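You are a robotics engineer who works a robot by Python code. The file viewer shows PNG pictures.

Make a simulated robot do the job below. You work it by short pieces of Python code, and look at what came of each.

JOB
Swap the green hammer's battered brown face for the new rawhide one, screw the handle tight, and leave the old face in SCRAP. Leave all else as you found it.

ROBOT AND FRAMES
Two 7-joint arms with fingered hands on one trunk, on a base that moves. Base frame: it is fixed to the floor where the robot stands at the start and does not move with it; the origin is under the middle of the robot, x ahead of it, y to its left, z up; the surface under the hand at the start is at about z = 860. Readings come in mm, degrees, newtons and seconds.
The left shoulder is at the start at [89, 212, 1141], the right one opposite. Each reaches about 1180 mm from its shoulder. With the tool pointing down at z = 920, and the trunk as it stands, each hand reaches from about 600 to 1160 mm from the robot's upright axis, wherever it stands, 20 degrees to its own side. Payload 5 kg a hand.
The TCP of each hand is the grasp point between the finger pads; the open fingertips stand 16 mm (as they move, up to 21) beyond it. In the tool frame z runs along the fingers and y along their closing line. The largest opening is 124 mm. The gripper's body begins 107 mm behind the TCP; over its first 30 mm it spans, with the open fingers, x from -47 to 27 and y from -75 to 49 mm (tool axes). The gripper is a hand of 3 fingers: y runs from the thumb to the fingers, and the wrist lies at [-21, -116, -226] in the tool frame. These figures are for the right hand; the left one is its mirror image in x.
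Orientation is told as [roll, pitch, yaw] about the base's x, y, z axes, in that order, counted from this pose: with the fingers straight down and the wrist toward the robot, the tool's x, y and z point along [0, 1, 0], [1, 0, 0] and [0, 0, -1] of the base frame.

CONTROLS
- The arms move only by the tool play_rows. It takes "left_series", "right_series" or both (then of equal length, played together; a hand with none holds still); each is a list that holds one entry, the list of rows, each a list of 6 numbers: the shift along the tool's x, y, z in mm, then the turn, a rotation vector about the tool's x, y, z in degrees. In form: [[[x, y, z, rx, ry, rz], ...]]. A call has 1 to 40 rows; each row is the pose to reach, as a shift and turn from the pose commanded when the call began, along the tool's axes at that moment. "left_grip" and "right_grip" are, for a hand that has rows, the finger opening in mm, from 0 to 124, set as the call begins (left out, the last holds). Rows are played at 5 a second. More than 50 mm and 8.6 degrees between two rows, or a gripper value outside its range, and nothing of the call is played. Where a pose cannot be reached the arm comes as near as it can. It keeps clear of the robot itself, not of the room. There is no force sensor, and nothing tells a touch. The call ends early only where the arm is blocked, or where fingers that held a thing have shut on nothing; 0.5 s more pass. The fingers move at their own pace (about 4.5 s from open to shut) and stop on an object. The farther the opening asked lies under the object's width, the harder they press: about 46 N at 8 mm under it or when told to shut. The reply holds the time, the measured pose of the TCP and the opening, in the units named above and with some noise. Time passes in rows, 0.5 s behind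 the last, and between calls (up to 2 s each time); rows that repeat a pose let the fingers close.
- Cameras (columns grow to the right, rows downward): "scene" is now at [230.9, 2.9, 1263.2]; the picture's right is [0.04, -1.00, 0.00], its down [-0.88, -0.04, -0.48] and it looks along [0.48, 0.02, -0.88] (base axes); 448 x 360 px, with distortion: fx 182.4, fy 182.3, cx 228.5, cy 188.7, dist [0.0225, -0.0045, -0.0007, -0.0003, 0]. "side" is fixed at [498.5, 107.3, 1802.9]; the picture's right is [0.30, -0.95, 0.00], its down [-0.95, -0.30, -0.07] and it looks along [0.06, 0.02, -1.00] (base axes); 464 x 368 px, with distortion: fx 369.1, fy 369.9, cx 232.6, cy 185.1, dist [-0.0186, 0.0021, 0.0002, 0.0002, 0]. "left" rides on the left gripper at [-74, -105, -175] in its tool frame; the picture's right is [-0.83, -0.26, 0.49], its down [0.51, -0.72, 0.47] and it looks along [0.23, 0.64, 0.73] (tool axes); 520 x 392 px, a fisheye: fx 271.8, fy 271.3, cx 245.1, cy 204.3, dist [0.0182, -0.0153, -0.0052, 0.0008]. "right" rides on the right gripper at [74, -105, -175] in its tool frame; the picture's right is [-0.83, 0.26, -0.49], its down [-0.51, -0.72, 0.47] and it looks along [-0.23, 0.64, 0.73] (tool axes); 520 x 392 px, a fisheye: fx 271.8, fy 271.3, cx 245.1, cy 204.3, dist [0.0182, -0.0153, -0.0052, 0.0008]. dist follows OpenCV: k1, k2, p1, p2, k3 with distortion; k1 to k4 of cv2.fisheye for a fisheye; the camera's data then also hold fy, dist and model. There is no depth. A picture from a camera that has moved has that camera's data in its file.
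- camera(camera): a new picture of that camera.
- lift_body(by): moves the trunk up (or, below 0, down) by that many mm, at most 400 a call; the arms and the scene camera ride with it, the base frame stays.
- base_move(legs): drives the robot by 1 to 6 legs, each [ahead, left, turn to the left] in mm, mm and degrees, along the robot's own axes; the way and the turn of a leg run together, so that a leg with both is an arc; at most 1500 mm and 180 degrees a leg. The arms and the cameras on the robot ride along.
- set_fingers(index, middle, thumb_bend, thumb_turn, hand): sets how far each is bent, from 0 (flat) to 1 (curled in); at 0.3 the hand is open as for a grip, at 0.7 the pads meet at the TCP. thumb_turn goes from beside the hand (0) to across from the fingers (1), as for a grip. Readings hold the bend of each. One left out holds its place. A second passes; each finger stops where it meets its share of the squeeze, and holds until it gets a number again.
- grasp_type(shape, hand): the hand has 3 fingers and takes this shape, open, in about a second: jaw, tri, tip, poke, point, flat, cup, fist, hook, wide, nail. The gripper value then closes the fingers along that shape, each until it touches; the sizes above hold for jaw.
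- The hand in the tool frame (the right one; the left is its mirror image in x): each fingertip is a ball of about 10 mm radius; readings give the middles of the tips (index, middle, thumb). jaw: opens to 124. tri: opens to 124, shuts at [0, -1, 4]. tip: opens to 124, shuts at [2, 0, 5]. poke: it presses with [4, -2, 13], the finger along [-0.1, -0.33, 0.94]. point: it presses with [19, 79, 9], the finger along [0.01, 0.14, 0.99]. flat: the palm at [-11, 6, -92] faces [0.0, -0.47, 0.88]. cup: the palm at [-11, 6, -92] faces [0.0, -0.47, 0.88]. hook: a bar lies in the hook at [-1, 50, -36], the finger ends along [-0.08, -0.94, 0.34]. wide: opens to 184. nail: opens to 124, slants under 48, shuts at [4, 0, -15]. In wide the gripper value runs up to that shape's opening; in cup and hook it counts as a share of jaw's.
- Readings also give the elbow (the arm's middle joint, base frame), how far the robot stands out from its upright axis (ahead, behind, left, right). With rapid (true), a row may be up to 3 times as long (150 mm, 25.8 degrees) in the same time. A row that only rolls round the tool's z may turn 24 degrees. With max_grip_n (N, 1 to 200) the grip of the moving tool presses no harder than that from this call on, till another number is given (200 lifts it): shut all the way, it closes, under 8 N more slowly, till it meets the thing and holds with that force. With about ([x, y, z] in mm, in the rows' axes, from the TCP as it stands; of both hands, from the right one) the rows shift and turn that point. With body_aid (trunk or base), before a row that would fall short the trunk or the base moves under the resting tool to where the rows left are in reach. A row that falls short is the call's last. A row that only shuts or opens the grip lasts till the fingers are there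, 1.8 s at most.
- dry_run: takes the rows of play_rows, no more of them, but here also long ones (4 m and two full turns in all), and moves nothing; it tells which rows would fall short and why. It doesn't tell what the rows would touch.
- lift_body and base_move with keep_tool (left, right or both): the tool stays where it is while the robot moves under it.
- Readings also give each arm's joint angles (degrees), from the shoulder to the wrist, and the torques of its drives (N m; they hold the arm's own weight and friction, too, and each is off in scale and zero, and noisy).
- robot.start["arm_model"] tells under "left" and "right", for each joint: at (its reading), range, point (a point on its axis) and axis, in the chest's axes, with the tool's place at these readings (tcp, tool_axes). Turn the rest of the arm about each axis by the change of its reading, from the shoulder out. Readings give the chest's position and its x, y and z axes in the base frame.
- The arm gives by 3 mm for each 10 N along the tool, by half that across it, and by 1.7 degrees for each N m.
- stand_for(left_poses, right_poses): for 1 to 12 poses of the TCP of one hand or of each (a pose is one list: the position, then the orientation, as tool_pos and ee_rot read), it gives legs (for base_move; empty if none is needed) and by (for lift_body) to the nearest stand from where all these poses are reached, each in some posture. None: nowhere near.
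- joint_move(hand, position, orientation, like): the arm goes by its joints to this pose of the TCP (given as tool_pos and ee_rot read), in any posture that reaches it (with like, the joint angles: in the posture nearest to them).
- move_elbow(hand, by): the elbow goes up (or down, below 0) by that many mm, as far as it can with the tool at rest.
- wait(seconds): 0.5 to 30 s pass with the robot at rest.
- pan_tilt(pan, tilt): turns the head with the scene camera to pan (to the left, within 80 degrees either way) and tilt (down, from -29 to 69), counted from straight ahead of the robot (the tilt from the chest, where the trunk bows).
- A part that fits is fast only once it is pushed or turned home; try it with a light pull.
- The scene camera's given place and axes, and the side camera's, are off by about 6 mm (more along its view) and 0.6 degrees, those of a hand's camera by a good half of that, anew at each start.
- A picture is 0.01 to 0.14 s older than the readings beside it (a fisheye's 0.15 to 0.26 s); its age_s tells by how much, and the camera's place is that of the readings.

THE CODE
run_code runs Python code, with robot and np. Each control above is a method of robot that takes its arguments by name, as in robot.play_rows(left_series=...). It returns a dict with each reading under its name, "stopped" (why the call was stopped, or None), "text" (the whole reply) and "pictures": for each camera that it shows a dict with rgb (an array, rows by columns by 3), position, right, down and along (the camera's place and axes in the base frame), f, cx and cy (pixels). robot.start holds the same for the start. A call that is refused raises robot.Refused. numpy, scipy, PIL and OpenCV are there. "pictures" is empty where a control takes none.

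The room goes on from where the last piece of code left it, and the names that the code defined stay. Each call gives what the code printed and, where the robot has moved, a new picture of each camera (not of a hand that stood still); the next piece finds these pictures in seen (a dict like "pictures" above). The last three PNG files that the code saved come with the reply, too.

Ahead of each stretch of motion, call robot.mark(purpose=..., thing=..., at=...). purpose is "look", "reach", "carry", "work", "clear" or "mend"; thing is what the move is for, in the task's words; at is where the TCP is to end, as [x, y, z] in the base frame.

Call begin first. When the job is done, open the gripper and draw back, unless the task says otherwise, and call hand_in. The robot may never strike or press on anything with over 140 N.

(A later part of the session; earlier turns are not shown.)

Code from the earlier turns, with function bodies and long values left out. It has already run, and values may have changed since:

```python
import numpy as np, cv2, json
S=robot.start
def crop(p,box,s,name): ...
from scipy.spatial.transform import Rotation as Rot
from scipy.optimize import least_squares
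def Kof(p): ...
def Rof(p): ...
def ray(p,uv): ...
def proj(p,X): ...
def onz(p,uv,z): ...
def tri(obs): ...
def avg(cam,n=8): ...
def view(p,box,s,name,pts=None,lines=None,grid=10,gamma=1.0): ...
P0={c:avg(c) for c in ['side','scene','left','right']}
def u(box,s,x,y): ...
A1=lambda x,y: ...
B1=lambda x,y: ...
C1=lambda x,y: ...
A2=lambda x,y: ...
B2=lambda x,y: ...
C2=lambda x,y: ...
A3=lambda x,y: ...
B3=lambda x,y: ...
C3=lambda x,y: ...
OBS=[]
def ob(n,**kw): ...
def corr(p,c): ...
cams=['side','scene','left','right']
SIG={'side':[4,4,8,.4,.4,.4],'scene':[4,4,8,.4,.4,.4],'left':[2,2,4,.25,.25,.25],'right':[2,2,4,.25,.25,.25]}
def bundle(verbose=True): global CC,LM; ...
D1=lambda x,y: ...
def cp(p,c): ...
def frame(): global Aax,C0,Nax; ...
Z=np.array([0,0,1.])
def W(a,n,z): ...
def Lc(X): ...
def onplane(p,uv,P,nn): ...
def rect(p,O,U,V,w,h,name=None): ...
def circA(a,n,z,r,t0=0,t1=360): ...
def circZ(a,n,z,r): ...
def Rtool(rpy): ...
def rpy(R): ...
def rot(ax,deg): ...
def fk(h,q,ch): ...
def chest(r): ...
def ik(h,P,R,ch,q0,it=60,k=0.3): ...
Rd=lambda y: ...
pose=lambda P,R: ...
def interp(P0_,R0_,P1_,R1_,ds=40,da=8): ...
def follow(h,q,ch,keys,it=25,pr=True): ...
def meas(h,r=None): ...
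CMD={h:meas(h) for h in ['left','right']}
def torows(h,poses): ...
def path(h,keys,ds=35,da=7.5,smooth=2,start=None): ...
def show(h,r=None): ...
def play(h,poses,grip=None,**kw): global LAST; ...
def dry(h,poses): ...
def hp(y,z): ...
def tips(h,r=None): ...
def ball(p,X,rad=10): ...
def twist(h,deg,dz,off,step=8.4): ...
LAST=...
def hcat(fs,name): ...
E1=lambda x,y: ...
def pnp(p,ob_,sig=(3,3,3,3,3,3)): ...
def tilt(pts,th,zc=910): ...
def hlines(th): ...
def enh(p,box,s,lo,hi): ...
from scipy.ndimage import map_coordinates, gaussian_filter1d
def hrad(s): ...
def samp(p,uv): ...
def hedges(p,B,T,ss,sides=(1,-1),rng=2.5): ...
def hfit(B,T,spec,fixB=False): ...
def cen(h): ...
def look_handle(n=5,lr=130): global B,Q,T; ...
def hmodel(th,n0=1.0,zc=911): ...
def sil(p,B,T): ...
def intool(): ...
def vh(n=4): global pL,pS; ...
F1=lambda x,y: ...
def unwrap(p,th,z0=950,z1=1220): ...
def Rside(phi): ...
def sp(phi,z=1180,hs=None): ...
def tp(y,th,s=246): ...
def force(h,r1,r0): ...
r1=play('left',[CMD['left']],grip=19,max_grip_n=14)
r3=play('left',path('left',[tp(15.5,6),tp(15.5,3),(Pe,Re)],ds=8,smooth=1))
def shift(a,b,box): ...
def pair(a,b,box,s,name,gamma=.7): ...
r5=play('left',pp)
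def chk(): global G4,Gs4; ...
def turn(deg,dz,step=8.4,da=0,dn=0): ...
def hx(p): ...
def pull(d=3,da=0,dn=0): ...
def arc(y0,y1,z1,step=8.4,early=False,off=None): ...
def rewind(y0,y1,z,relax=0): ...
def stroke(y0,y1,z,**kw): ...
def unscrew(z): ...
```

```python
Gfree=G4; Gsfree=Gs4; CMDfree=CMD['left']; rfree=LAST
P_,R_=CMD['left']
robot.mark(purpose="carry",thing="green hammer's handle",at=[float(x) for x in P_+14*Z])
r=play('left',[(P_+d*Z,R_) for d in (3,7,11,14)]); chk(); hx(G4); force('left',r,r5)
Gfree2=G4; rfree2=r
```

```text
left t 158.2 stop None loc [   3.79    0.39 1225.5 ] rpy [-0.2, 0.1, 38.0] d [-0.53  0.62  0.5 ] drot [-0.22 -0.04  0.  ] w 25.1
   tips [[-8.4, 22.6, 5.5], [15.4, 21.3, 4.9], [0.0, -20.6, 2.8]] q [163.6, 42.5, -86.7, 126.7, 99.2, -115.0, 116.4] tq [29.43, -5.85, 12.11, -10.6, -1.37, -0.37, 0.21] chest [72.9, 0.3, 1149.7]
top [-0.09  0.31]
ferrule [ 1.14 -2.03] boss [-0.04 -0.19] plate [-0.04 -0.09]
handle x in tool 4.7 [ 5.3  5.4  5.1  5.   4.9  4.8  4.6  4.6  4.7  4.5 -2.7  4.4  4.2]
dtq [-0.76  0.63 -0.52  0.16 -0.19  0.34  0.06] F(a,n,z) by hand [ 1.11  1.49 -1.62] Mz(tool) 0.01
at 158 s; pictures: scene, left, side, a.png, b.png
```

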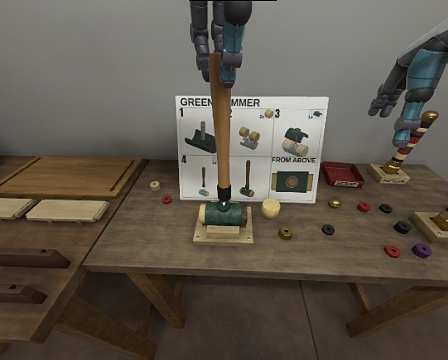

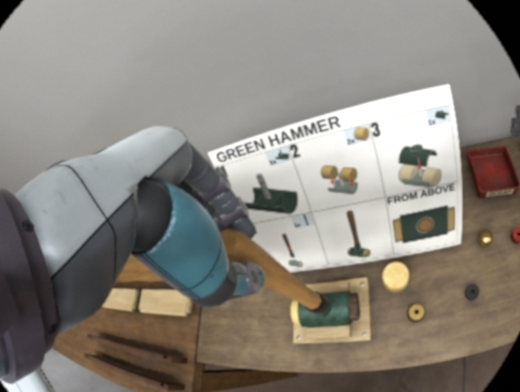

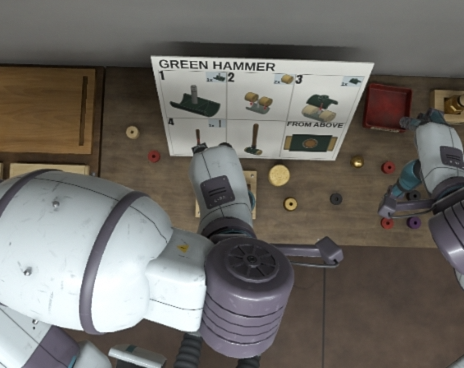

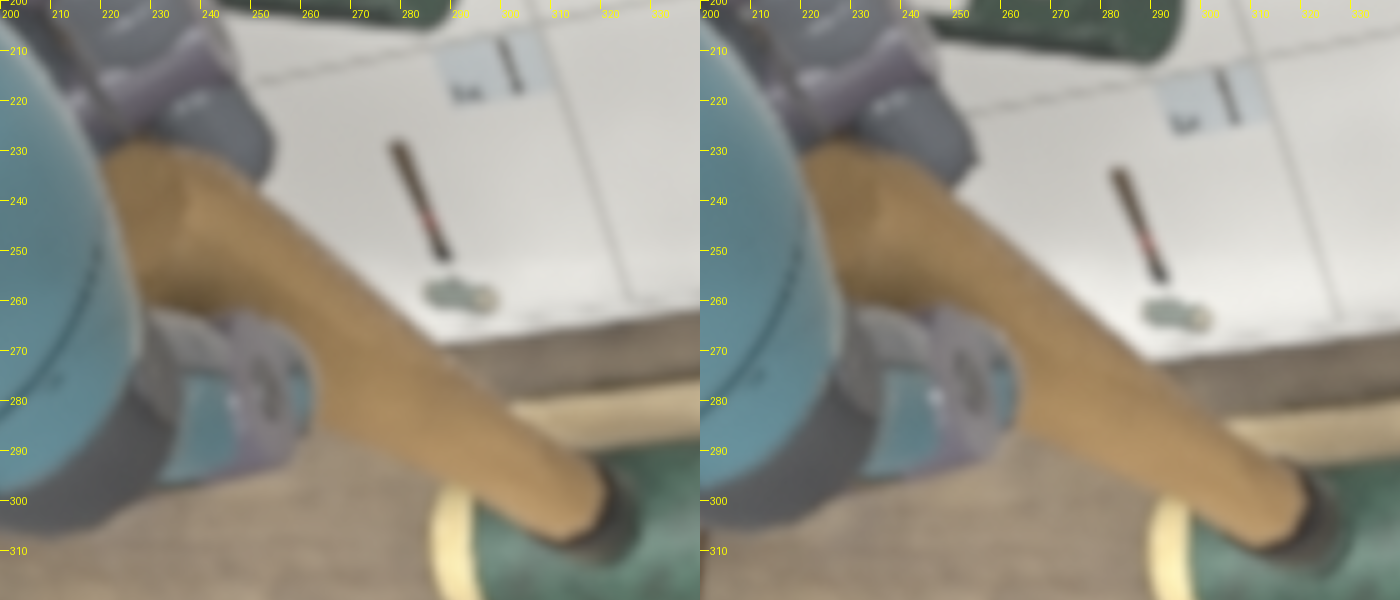

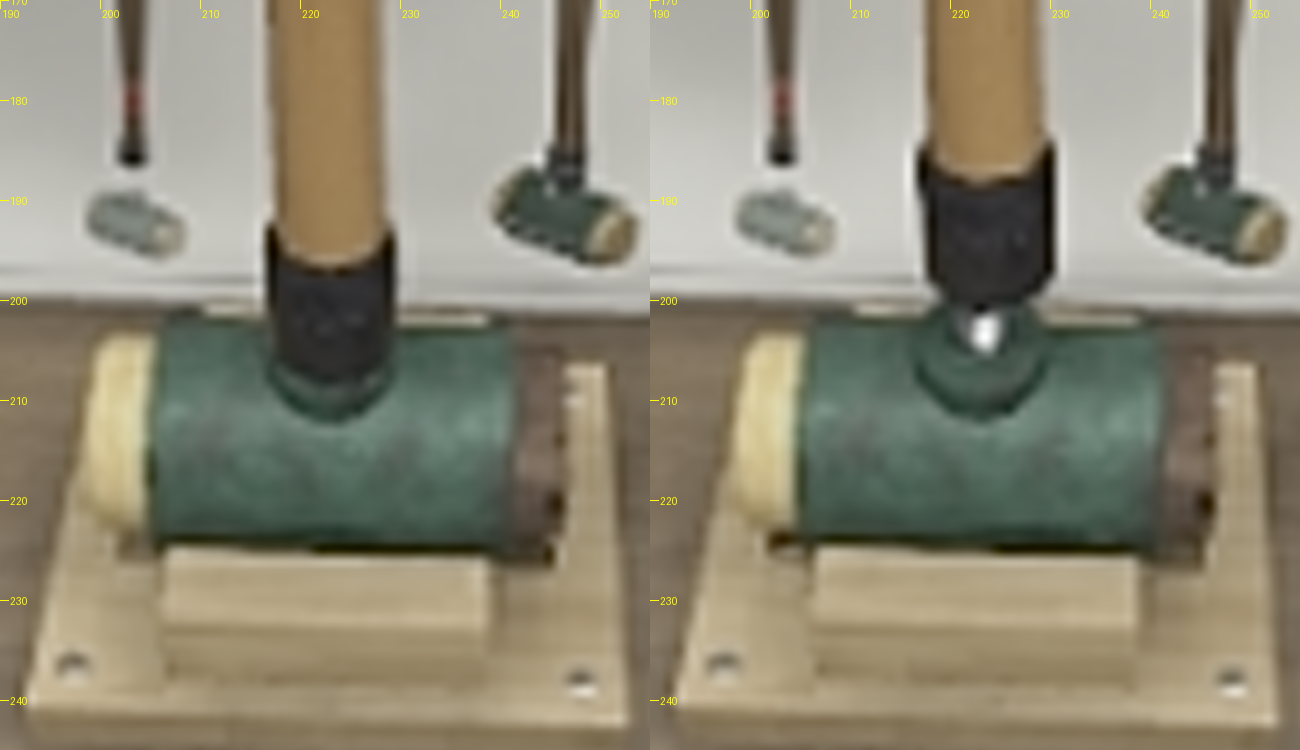

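```python
def flow(h,keys,v=35,w=7.5,rnd=25,start=None,ramp=2):
    P,R=start or CMD[h]; dense=[(P,R)]
    for k in keys:
        dense+=interp(P,R,np.array(k[0],float),k[1],2.0,2.0*w/v); P,R=np.array(k[0],float),k[1]
    Ps=np.array([d[0] for d in dense]); Qs=Rot.from_matrix(np.array([d[1] for d in dense])).as_quat()
    for i in range(1,len(Qs)):
        if Qs[i]@Qs[i-1]<0: Qs[i]*=-1
    X=np.c_[Ps,Qs]; m=min(len(X)-1,int(rnd))
    if rnd>0 and m>1:
        Xp=np.r_[2*X[0]-X[m:0:-1],X,2*X[-1]-X[-2:-m-2:-1]]
        X=gaussian_filter1d(Xp,m/4,axis=0,mode='nearest')[m:-m]
    L=2.0*(len(X)-1); n=1
    while True:
        wt=np.array([min(1,(i+1)/(ramp+1),(n-i)/(ramp+1)) for i in range(n)])
        if wt.sum()*v>=L: break
        n+=1
    out=[]
    for t in np.cumsum(wt)/wt.sum()*(len(X)-1):
        i=min(int(t),len(X)-2); x=X[i]+(X[i+1]-X[i])*(t-i); out.append((x[:3],Rot.from_quat(x[3:]).as_matrix()))
    out[-1]=(P,R); return out
P_,R_=CMD['left']
LPARK=(W(-275,55,1130),Rd(-25))
pp=flow('left',[(P_+12*Z,R_),(W(-130,20,1225),Rd(8)),LPARK],v=24,ramp=3,rnd=12)
dry('left',pp); print(np.array([Lc(p) for p,_ in pp]))
robot.mark(purpose="carry",thing="green hammer's handle",at=[float(x) for x in LPARK[0]])
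r=play('left',pp+[pp[-1]])
P5={c:avg(c,8) for c in ['left','scene','side']}
print('top',shift(Gfree2,P5['left'],(222,222,240,238)))
view(cp(P5['left'],'left'),(200,90,480,340),5,'a.png',pts=list(LM.values()),gamma=.7)
view(cp(P5['side'],'side'),(185,150,305,230),11,'b.png',pts=[W(0,0,963)],gamma=.7)
view(cp(P5['scene'],'scene'),(185,180,290,250),12,'c.png',lines=[circZ(0,0,963,6)],gamma=.7)
```

```text
17 every row is in reach
left fingertips at the last pose, as now bent (base frame): [[523.0, 394.0, 1126.0], [533.0, 414.0, 1126.0], [487.0, 419.0, 1127.0]]
[[   3.87   -0.15 1230.35]
 [  -1.66    0.68 1235.89]
 [ -18.2     3.17 1234.99]
 [ -41.01    6.6  1232.95]
 [ -63.81   10.03 1230.91]
 [ -86.62   13.47 1228.88]
 [-109.42   16.9  1226.84]
 [-131.64   20.52 1223.15]
 [-150.95   25.06 1211.28]
 [-170.03   29.66 1198.77]
 [-189.12   34.27 1186.27]
 [-208.2    38.88 1173.76]
 [-227.29   43.48 1161.26]
 [-246.37   48.09 1148.76]
 [-260.69   51.54 1139.38]
 [-270.23   53.85 1133.13]
 [-275.     55.   1130.  ]]
left t 162.1 stop None loc [-275.85   55.14 1130.4 ] rpy [-0.1, -0.3, -24.9] d [-0.85  0.14  0.4 ] drot [-0.22 -0.23  0.1 ] w 24.9
   tips [[-8.4, 22.6, 5.5], [16.2, 22.1, 3.4], [0.0, -20.6, 2.8]] q [142.3, 94.8, -75.8, 127.8, 102.7, -80.0, 11.7] tq [13.63, -10.72, 14.17, -5.4, -0.02, 1.48, 0.21] chest [72.9, 0.2, 1150.1]
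top [ 1.21 -0.73]
at 162 s; pictures: scene, left, side, a.png, b.png, c.png
```

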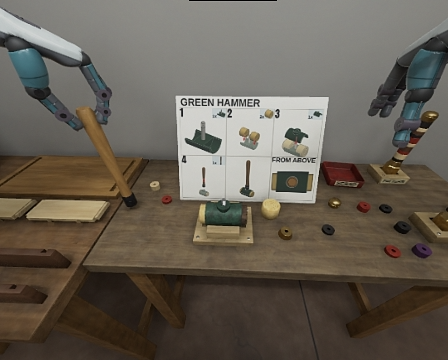

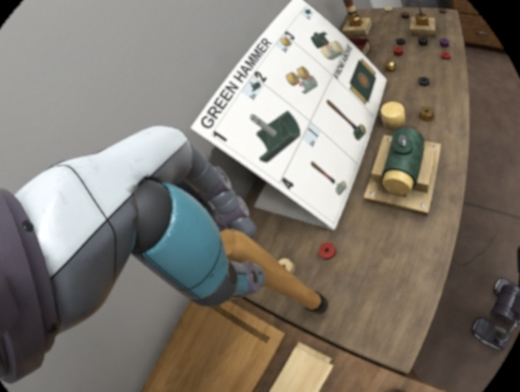

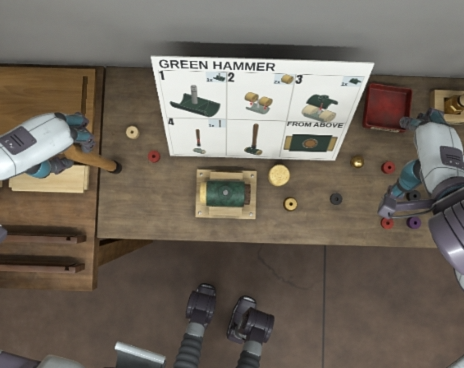

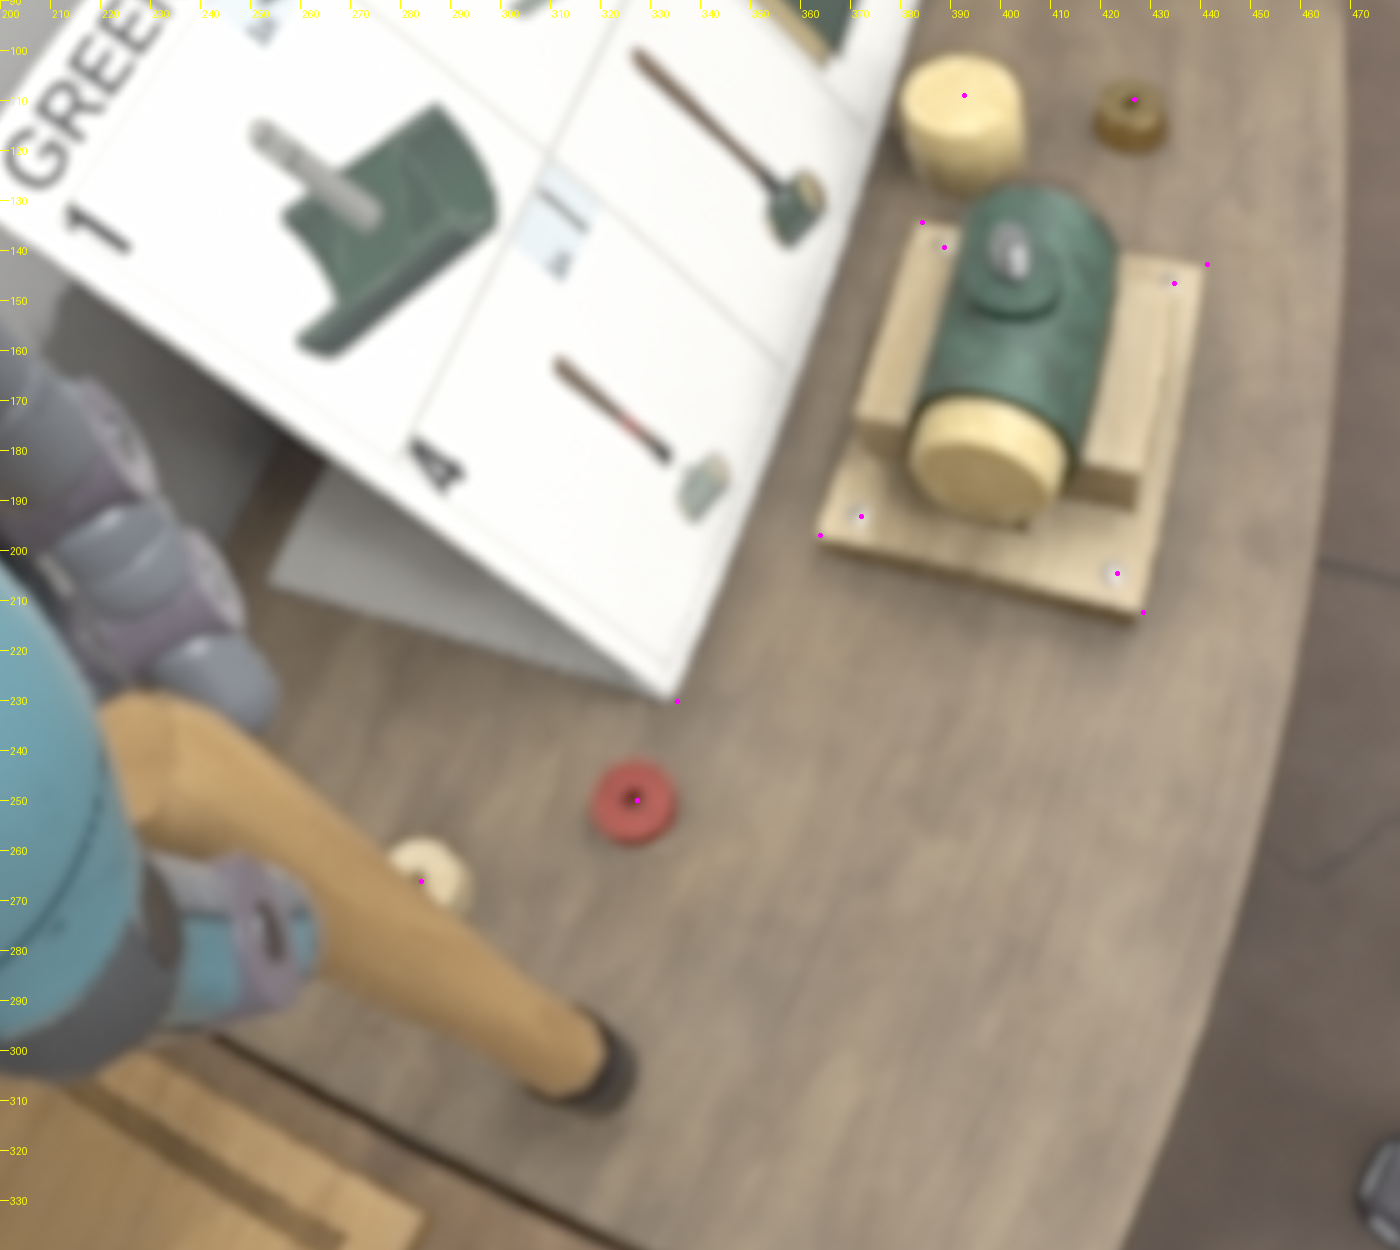

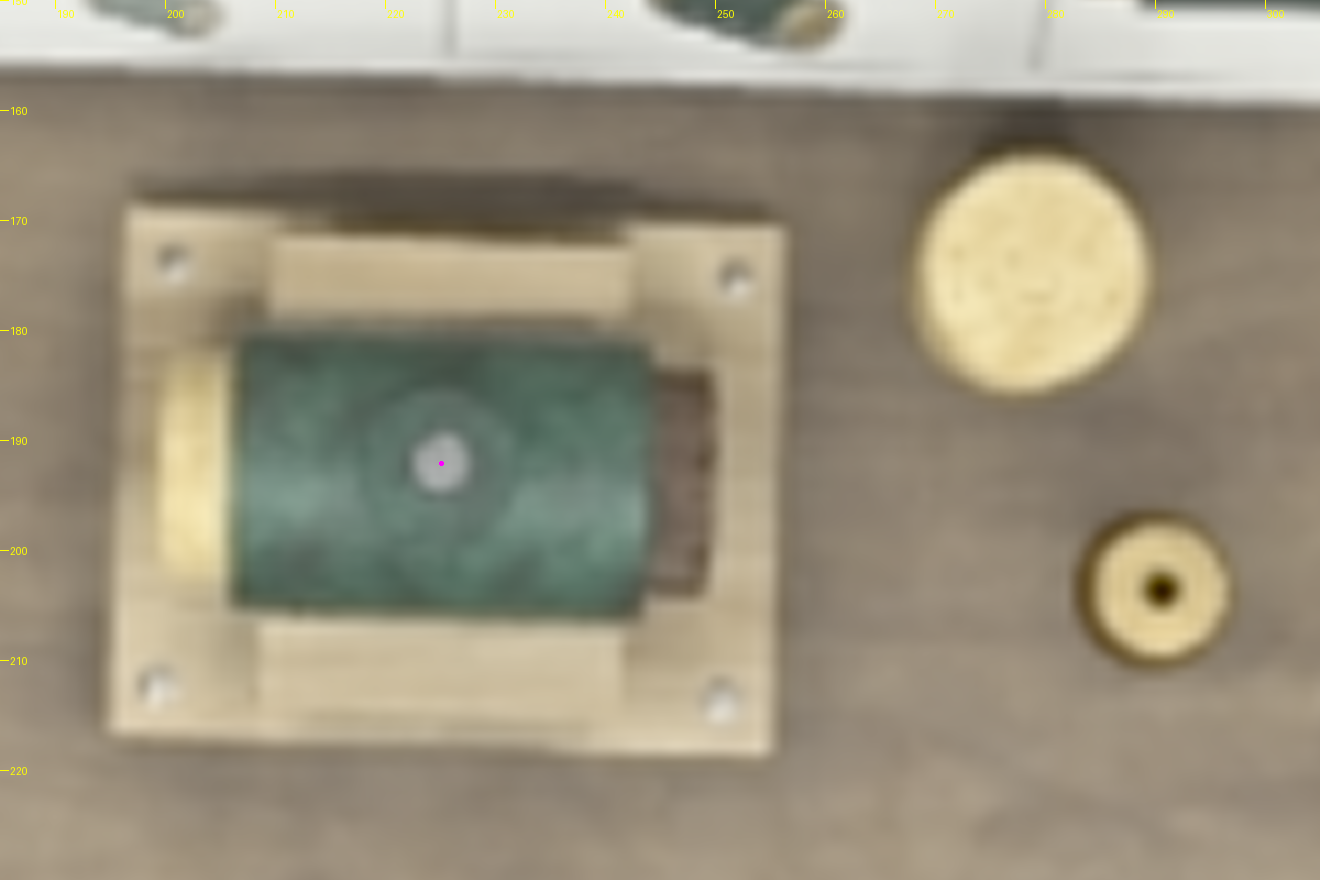

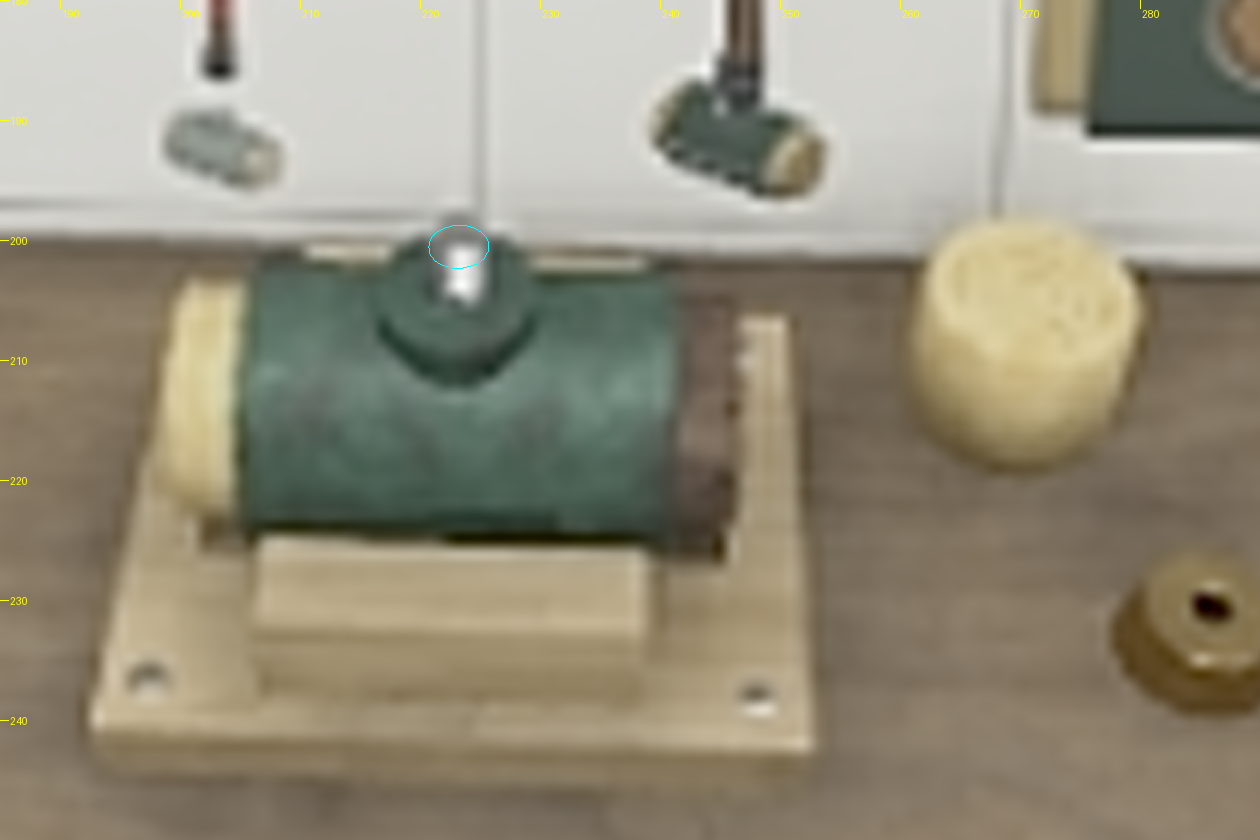

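```python
CMD['right']=(np.mean([meas('right',x)[0] for x in (S,r1,r3,r5,rfree,rfree2,LAST)],0),Rd(0.07))
print(CMD['right'][0])
RO=np.array([-3,1.5,0.]); RR=Rd(15.5)
def rp(a,n,z,R=None): R=RR if R is None else R; return (W(a,n,z)-R@RO,R)
pp=flow('right',[rp(60,5,1040),rp(0,0,1010),rp(0,0,990)],v=36,rnd=30)
dry('right',pp)
robot.mark(purpose="reach",thing="upper shell of the green hammer's head",at=[float(x) for x in rp(0,0,949)[0]])
r=play('right',pp+[pp[-1]],grip=56)
P6={c:avg(c,8) for c in ['right','left','scene']}
LL=[circZ(0,0,965,6),circZ(0,0,950,17),circA(45,0,911.5,30.5,0,180),circA(-45,0,911.5,30.5,0,180),circA(-61,0,911.5,25)]
view(cp(P6['right'],'right'),(130,170,420,392),4.8,'a.png',pts=list(LM.values()),lines=LL,gamma=.6)
p=cp(P6['left'],'left')
view(p,(310,70,460,270),6,'b.png',pts=list(LM.values()),lines=LL+[ball(p,X) for X in tips('right')],gamma=.7)
p=cp(P6['scene'],'scene')
view(p,(185,160,290,250),12,'c.png',pts=list(LM.values()),lines=LL+[ball(p,X) for X in tips('right')],gamma=.7)
```

```text
[ 672.34 -164.9  1129.61]
13 every row is in reach
right fingertips at the last pose, as now bent (base frame): [[592.0, 161.0, 986.0], [599.0, 137.0, 985.0], [456.0, 114.0, 988.0]]
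right t 165.3 stop None loc [ -4.67  -0.58 989.8 ] rpy [0.1, -0.1, 15.6] d [-1.67  0.92 -0.2 ] drot [ 0.12 -0.07  0.1 ] w 55.5
   tips [[7.4, 37.2, 4.8], [-14.6, 37.8, 5.0], [-0.5, -39.6, 2.8]] q [126.6, 19.7, -81.6, 131.0, -118.7, 98.0, -88.0] tq [35.07, 2.92, 15.97, -2.46, -1.69, -0.24, 0.14] chest [72.7, 0.6, 1150.0]
at 165 s; pictures: scene, right, side, a.png, b.png, c.png
```

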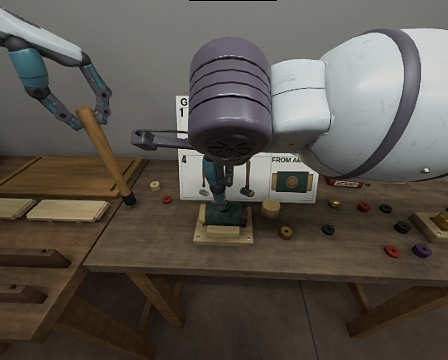

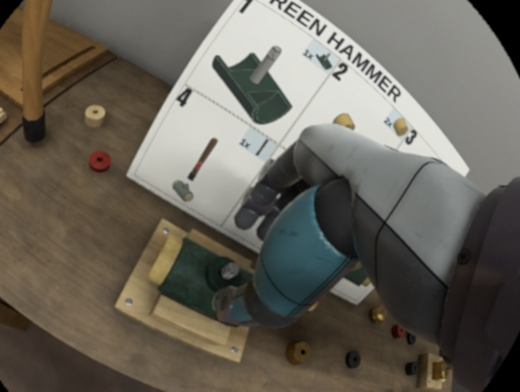

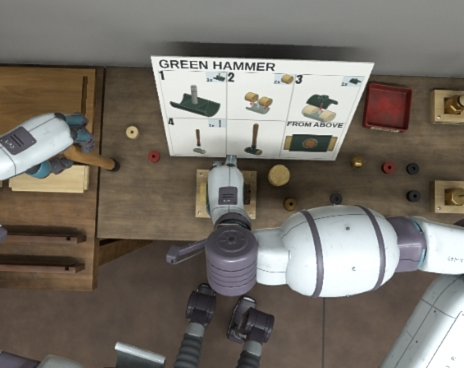

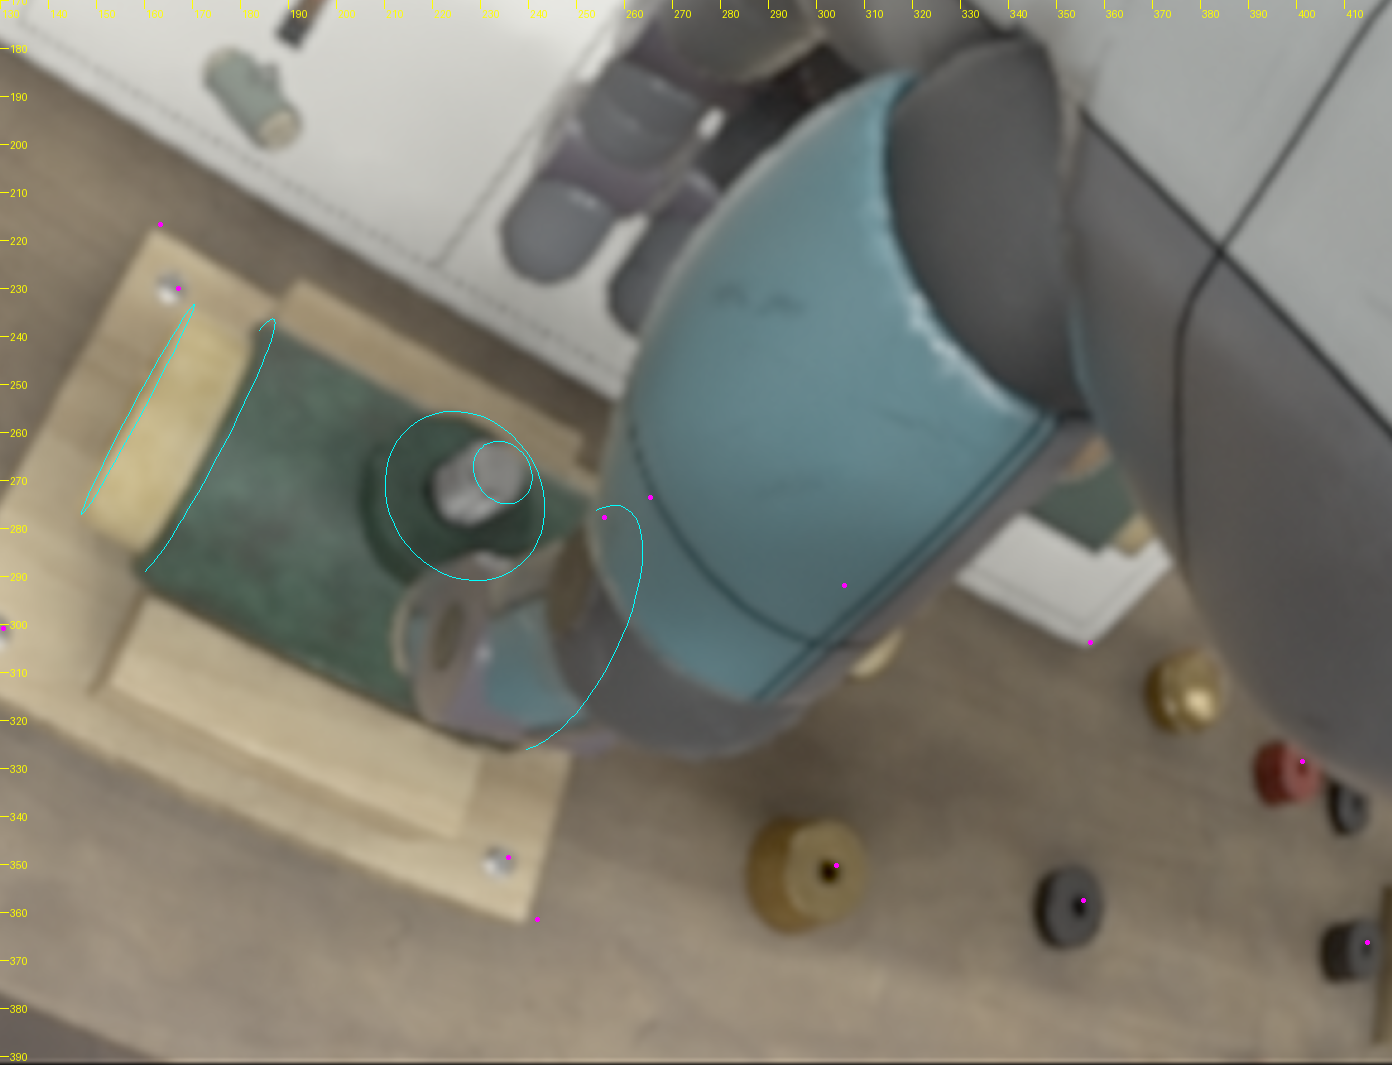

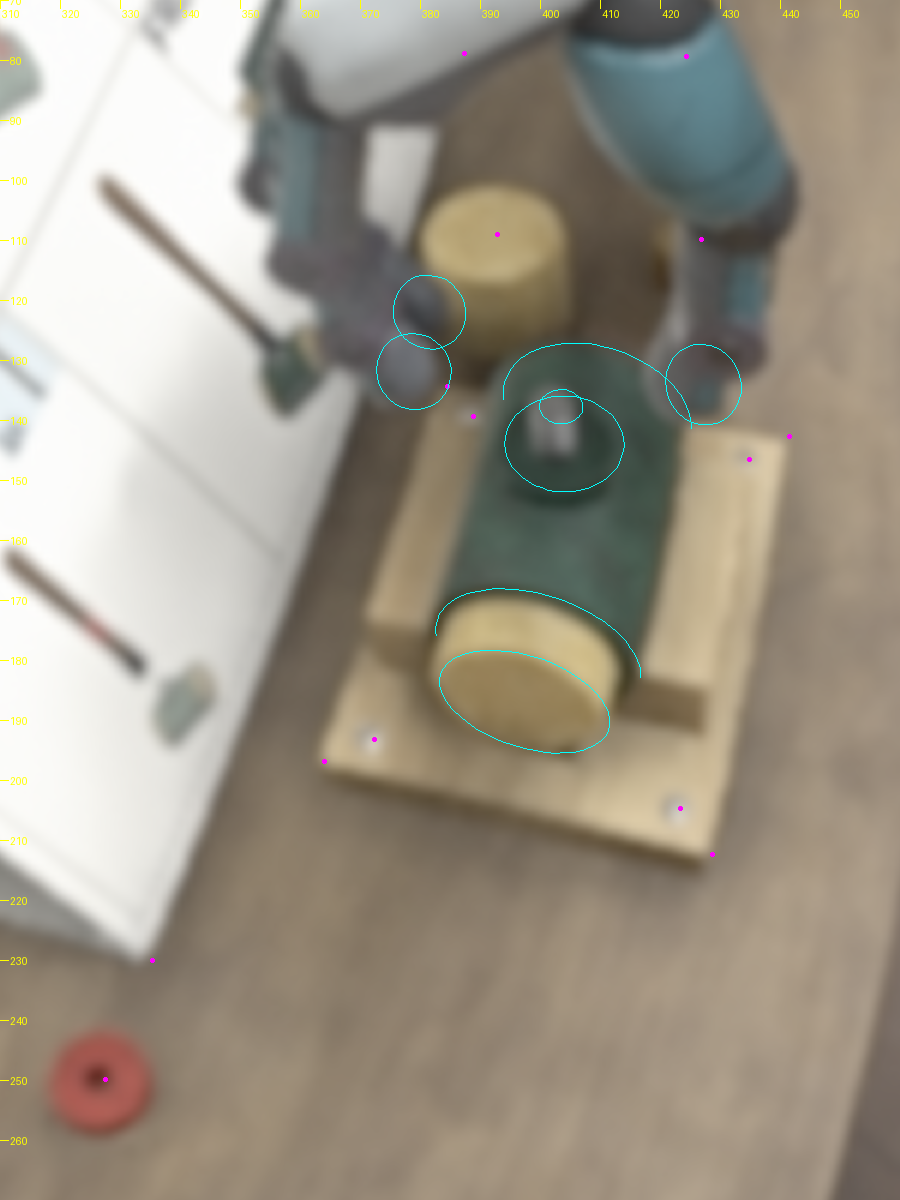

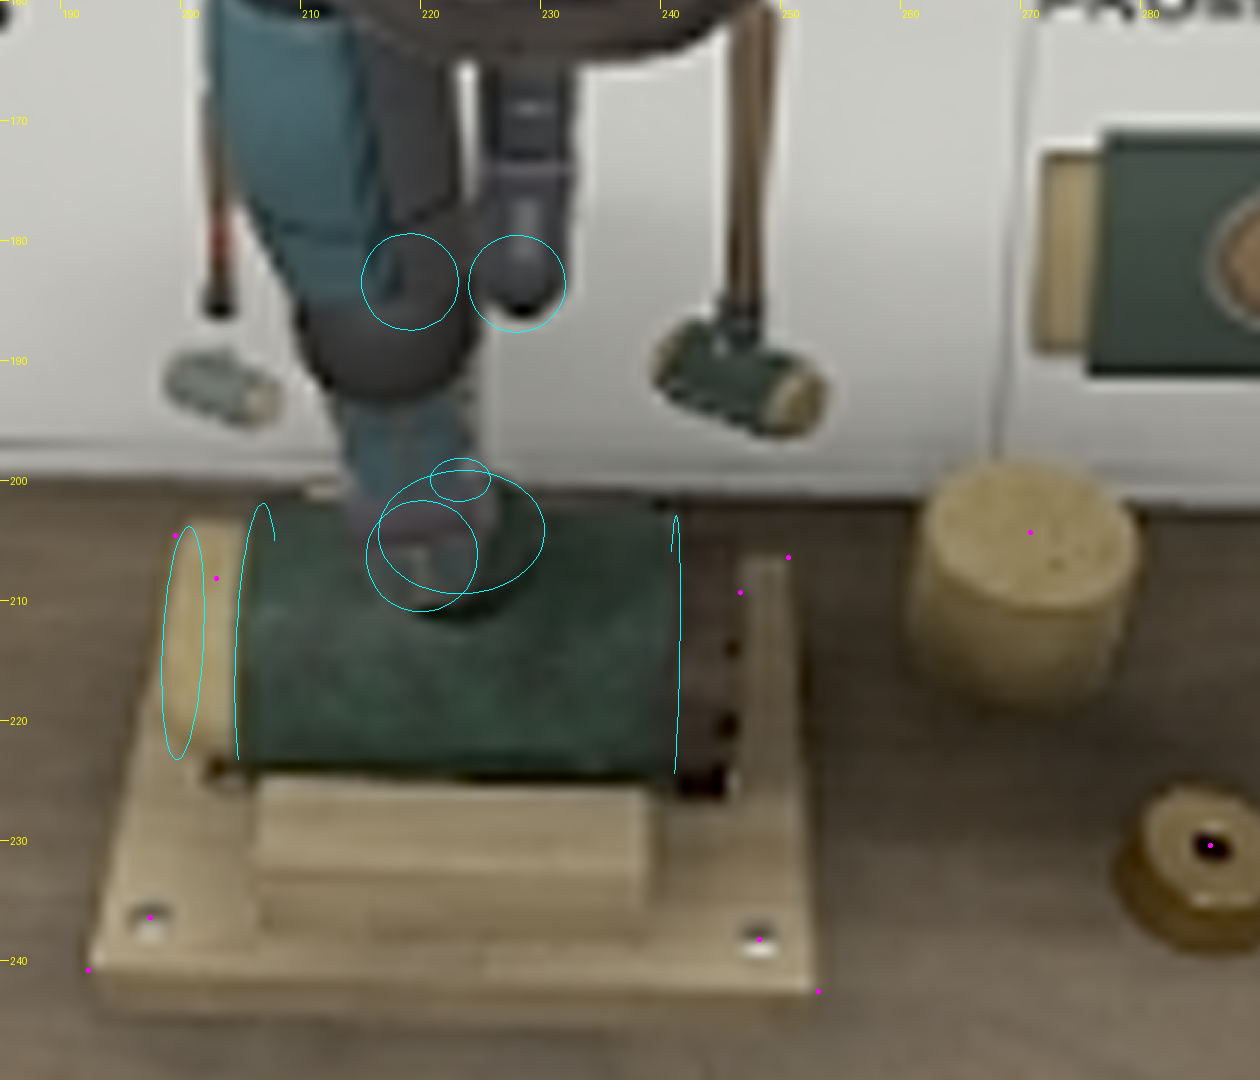

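```python
H1=lambda x,y:u((130,170),4.8,x,y); H2=lambda x,y:u((200,90),5,x,y); H3=lambda x,y:u((310,70),6,x,y)
for n,xy in dict(sBL=(169,289),cBL=(151,228),sFR=(498,861),cFR=(527,923),brass=(829,872),blk=(1079,906),red1=(1302,768),bdBR=(1088,648),blk2=(1365,948),stud=(500,472),railBL=(299,279),railFL=(104,682),railFR=(459,839),railFLin=(147,596),railBR=(584,440)).items():
    OBS.append((n,'right',P6['right'],np.array(H1(*xy))))
for n,xy in dict(sBL=(858,516),cBL=(814,540),sFL=(1114,574),cFL=(1139,617),cFR=(1205,265),cBR=(918,223),sBR=(941,247),sFR=(1171,284),brass=(1131,100),newtop=(962,97),red3=(632,797),bdBL=(672,702),stud=(1007,236),railFL=(1143,473),railFLin=(1082,458),railBL=(853,414)).items():
    OBS.append((n,'left',P5['left'],np.array(H2(*xy))))
OBS.append(('stud','side',P0['side'],np.array(A1(441,461))))
for n,xy in dict(railFL=(258,713),railBL=(270,235),railFR=(622,722),railBR=(634,245)).items(): OBS.append((n,'side',P0['side'],np.array(A1(*xy))))
for n,xy in dict(railFL=(502,966),railFLin=(446,905),railBL=(178,655)).items(): OBS.append((n,'left',P0['left'],np.array(C1(*xy))))
for n,xy in dict(railFL=(305,722),railFLin=(297,641),railFR=(678,655)).items(): OBS.append((n,'scene',P0['scene'],np.array(B1(*xy))))
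def bundle(verbose=True):
    global CC,LM,PC
    names=sorted({o[0] for o in OBS}); ids=[]
    for o in OBS:
        if o[1]!='side' and id(o[2]) not in ids: ids.append(id(o[2]))
    X0=[tri([(o[2],o[3]) for o in OBS if o[0]==n])[0] for n in names]; k=24+6*len(ids)
    groups={}
    for o in OBS: groups.setdefault(id(o[2]),[]).append(o)
    def cam(x,c,p):
        v=x[6*cams.index(c):][:6].copy()
        if id(p) in ids: v+=x[24+6*ids.index(id(p)):][:6]
        return corr(p,v)
    def res(x):
        X=x[k:].reshape(-1,3); r=[]
        for g in groups.values():
            r.append(((proj(cam(x,g[0][1],g[0][2]),X[[names.index(o[0]) for o in g]])-np.array([o[3] for o in g]))/.3).ravel())
        r+=[x[6*i:6*i+6]/np.array(SIG[c]) for i,c in enumerate(cams)]
        r.append((x[24:k].reshape(-1,6)/[.7,.7,.7,.12,.12,.12]).ravel())
        return np.concatenate(r)
    s=least_squares(res,np.r_[np.zeros(k),np.ravel(X0)],loss='soft_l1',f_scale=2)
    CC={c:s.x[6*i:6*i+6] for i,c in enumerate(cams)}; LM=dict(zip(names,s.x[k:].reshape(-1,3)))
    print(CC); print(s.x[24:k].reshape(-1,6))
    for n in names: print(n,Lc(LM[n]),'%.1f'%max(np.abs(proj(cam(s.x,c,p),LM[n])-uv).max() for m,c,p,uv in OBS if m==n))
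bundle()
```

```text
{'side': array([ 0.57, -0.22,  3.53, -0.3 ,  0.26,  0.19]), 'scene': array([ 0.04,  8.33,  1.64, -0.66,  0.13,  0.08]), 'left': array([-0.71,  3.2 , -6.43, -0.17,  0.11,  0.27]), 'right': array([ 4.61,  1.33,  2.81,  0.02, -0.25, -0.08])}
[[-0.55 -0.21 -0.15  0.04 -0.03 -0.  ]
 [-0.04  0.07 -0.45  0.02  0.03 -0.07]
 [ 0.1   0.16 -0.21 -0.01 -0.07  0.07]
 [ 0.04  0.11  0.46 -0.07 -0.01  0.08]
 [-0.12  0.23  0.09 -0.04 -0.    0.1 ]
 [ 0.28 -0.01  0.3   0.01  0.02 -0.1 ]
 [ 0.6   0.29 -0.1  -0.04  0.06 -0.03]]
bdBL [-145.81   95.44  860.13] 0.1
bdBR [276.67  94.77 863.46] 0.6
bdTL [-145.4   246.9  1123.65] 0.1
bdTR [ 276.09  247.14 1123.51] 0.2
blk [280.32  -3.05 868.71] 0.2
blk2 [475.69   9.96 876.62] 0.1
brass [164.12 -19.17 874.8 ] 0.2
cBL [-75.44  62.08 873.68] 0.6
cBR [ 76.48  61.25 875.21] 0.3
cFL [-75.09 -59.34 874.57] 0.6
cFR [ 76.11 -59.55 877.34] 0.3
cream [-243.23  151.5   874.53] 0.3
newtop [130.93  51.19 897.26] 0.5
purple [475.63 -57.13 878.81] 0.1
railBL [-39.59  53.02 904.21] 0.6
railBR [ 41.26  52.78 903.59] 0.2
railFL [-40.01 -51.07 902.99] 0.6
railFLin [-39.78 -30.83 904.44] 0.6
railFR [ 40.98 -51.31 904.03] 0.5
red1 [410.65  79.96 876.61] 0.1
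red2 [410.55 -60.41 869.29] 0.2
red3 [-186.7    91.75  867.59] 0.4
sBL [-63.78  49.   875.24] 0.2
sBR [ 64.29  48.83 876.13] 0.4
sFL [-63.97 -47.28 876.85] 0.3
sFR [ 64.54 -47.2  876.27] 0.3
stud [  1.11   2.27 963.6 ] 0.3
tabFL [-323.85 -118.32  858.69] 0.0
at 165 s; pictures: none, as the robot has not moved
```

```python
pR=cp(P6['right'],'right'); pL=cp(P5['left'],'left')
LL=[circZ(0.6,1.8,963,6),circZ(0.5,1.6,948,17),circA(-44.6,1,910,30.5,0,180),circA(-61,1,910,25)]
def bossfoot(zc=910): return [W(.5+17*np.cos(t),1.5+17*np.sin(t),zc+np.sqrt(30.5**2-(17*np.sin(t))**2)) for t in np.linspace(0,2*np.pi,50)]
def bright(p,k): q=dict(p); q['rgb']=np.asarray(p['rgb'],float)*k; return q
view(bright(pR,2.2),(140,220,270,335),10,'a.png',lines=LL+[bossfoot()])
view(bright(pR,2.6),(190,240,260,305),16,'c.png')
view(bright(pL,1.6),(365,120,440,205),13,'b.png',lines=LL+[bossfoot()])
```

```text
at 165 s; pictures: a.png, c.png, b.png
```

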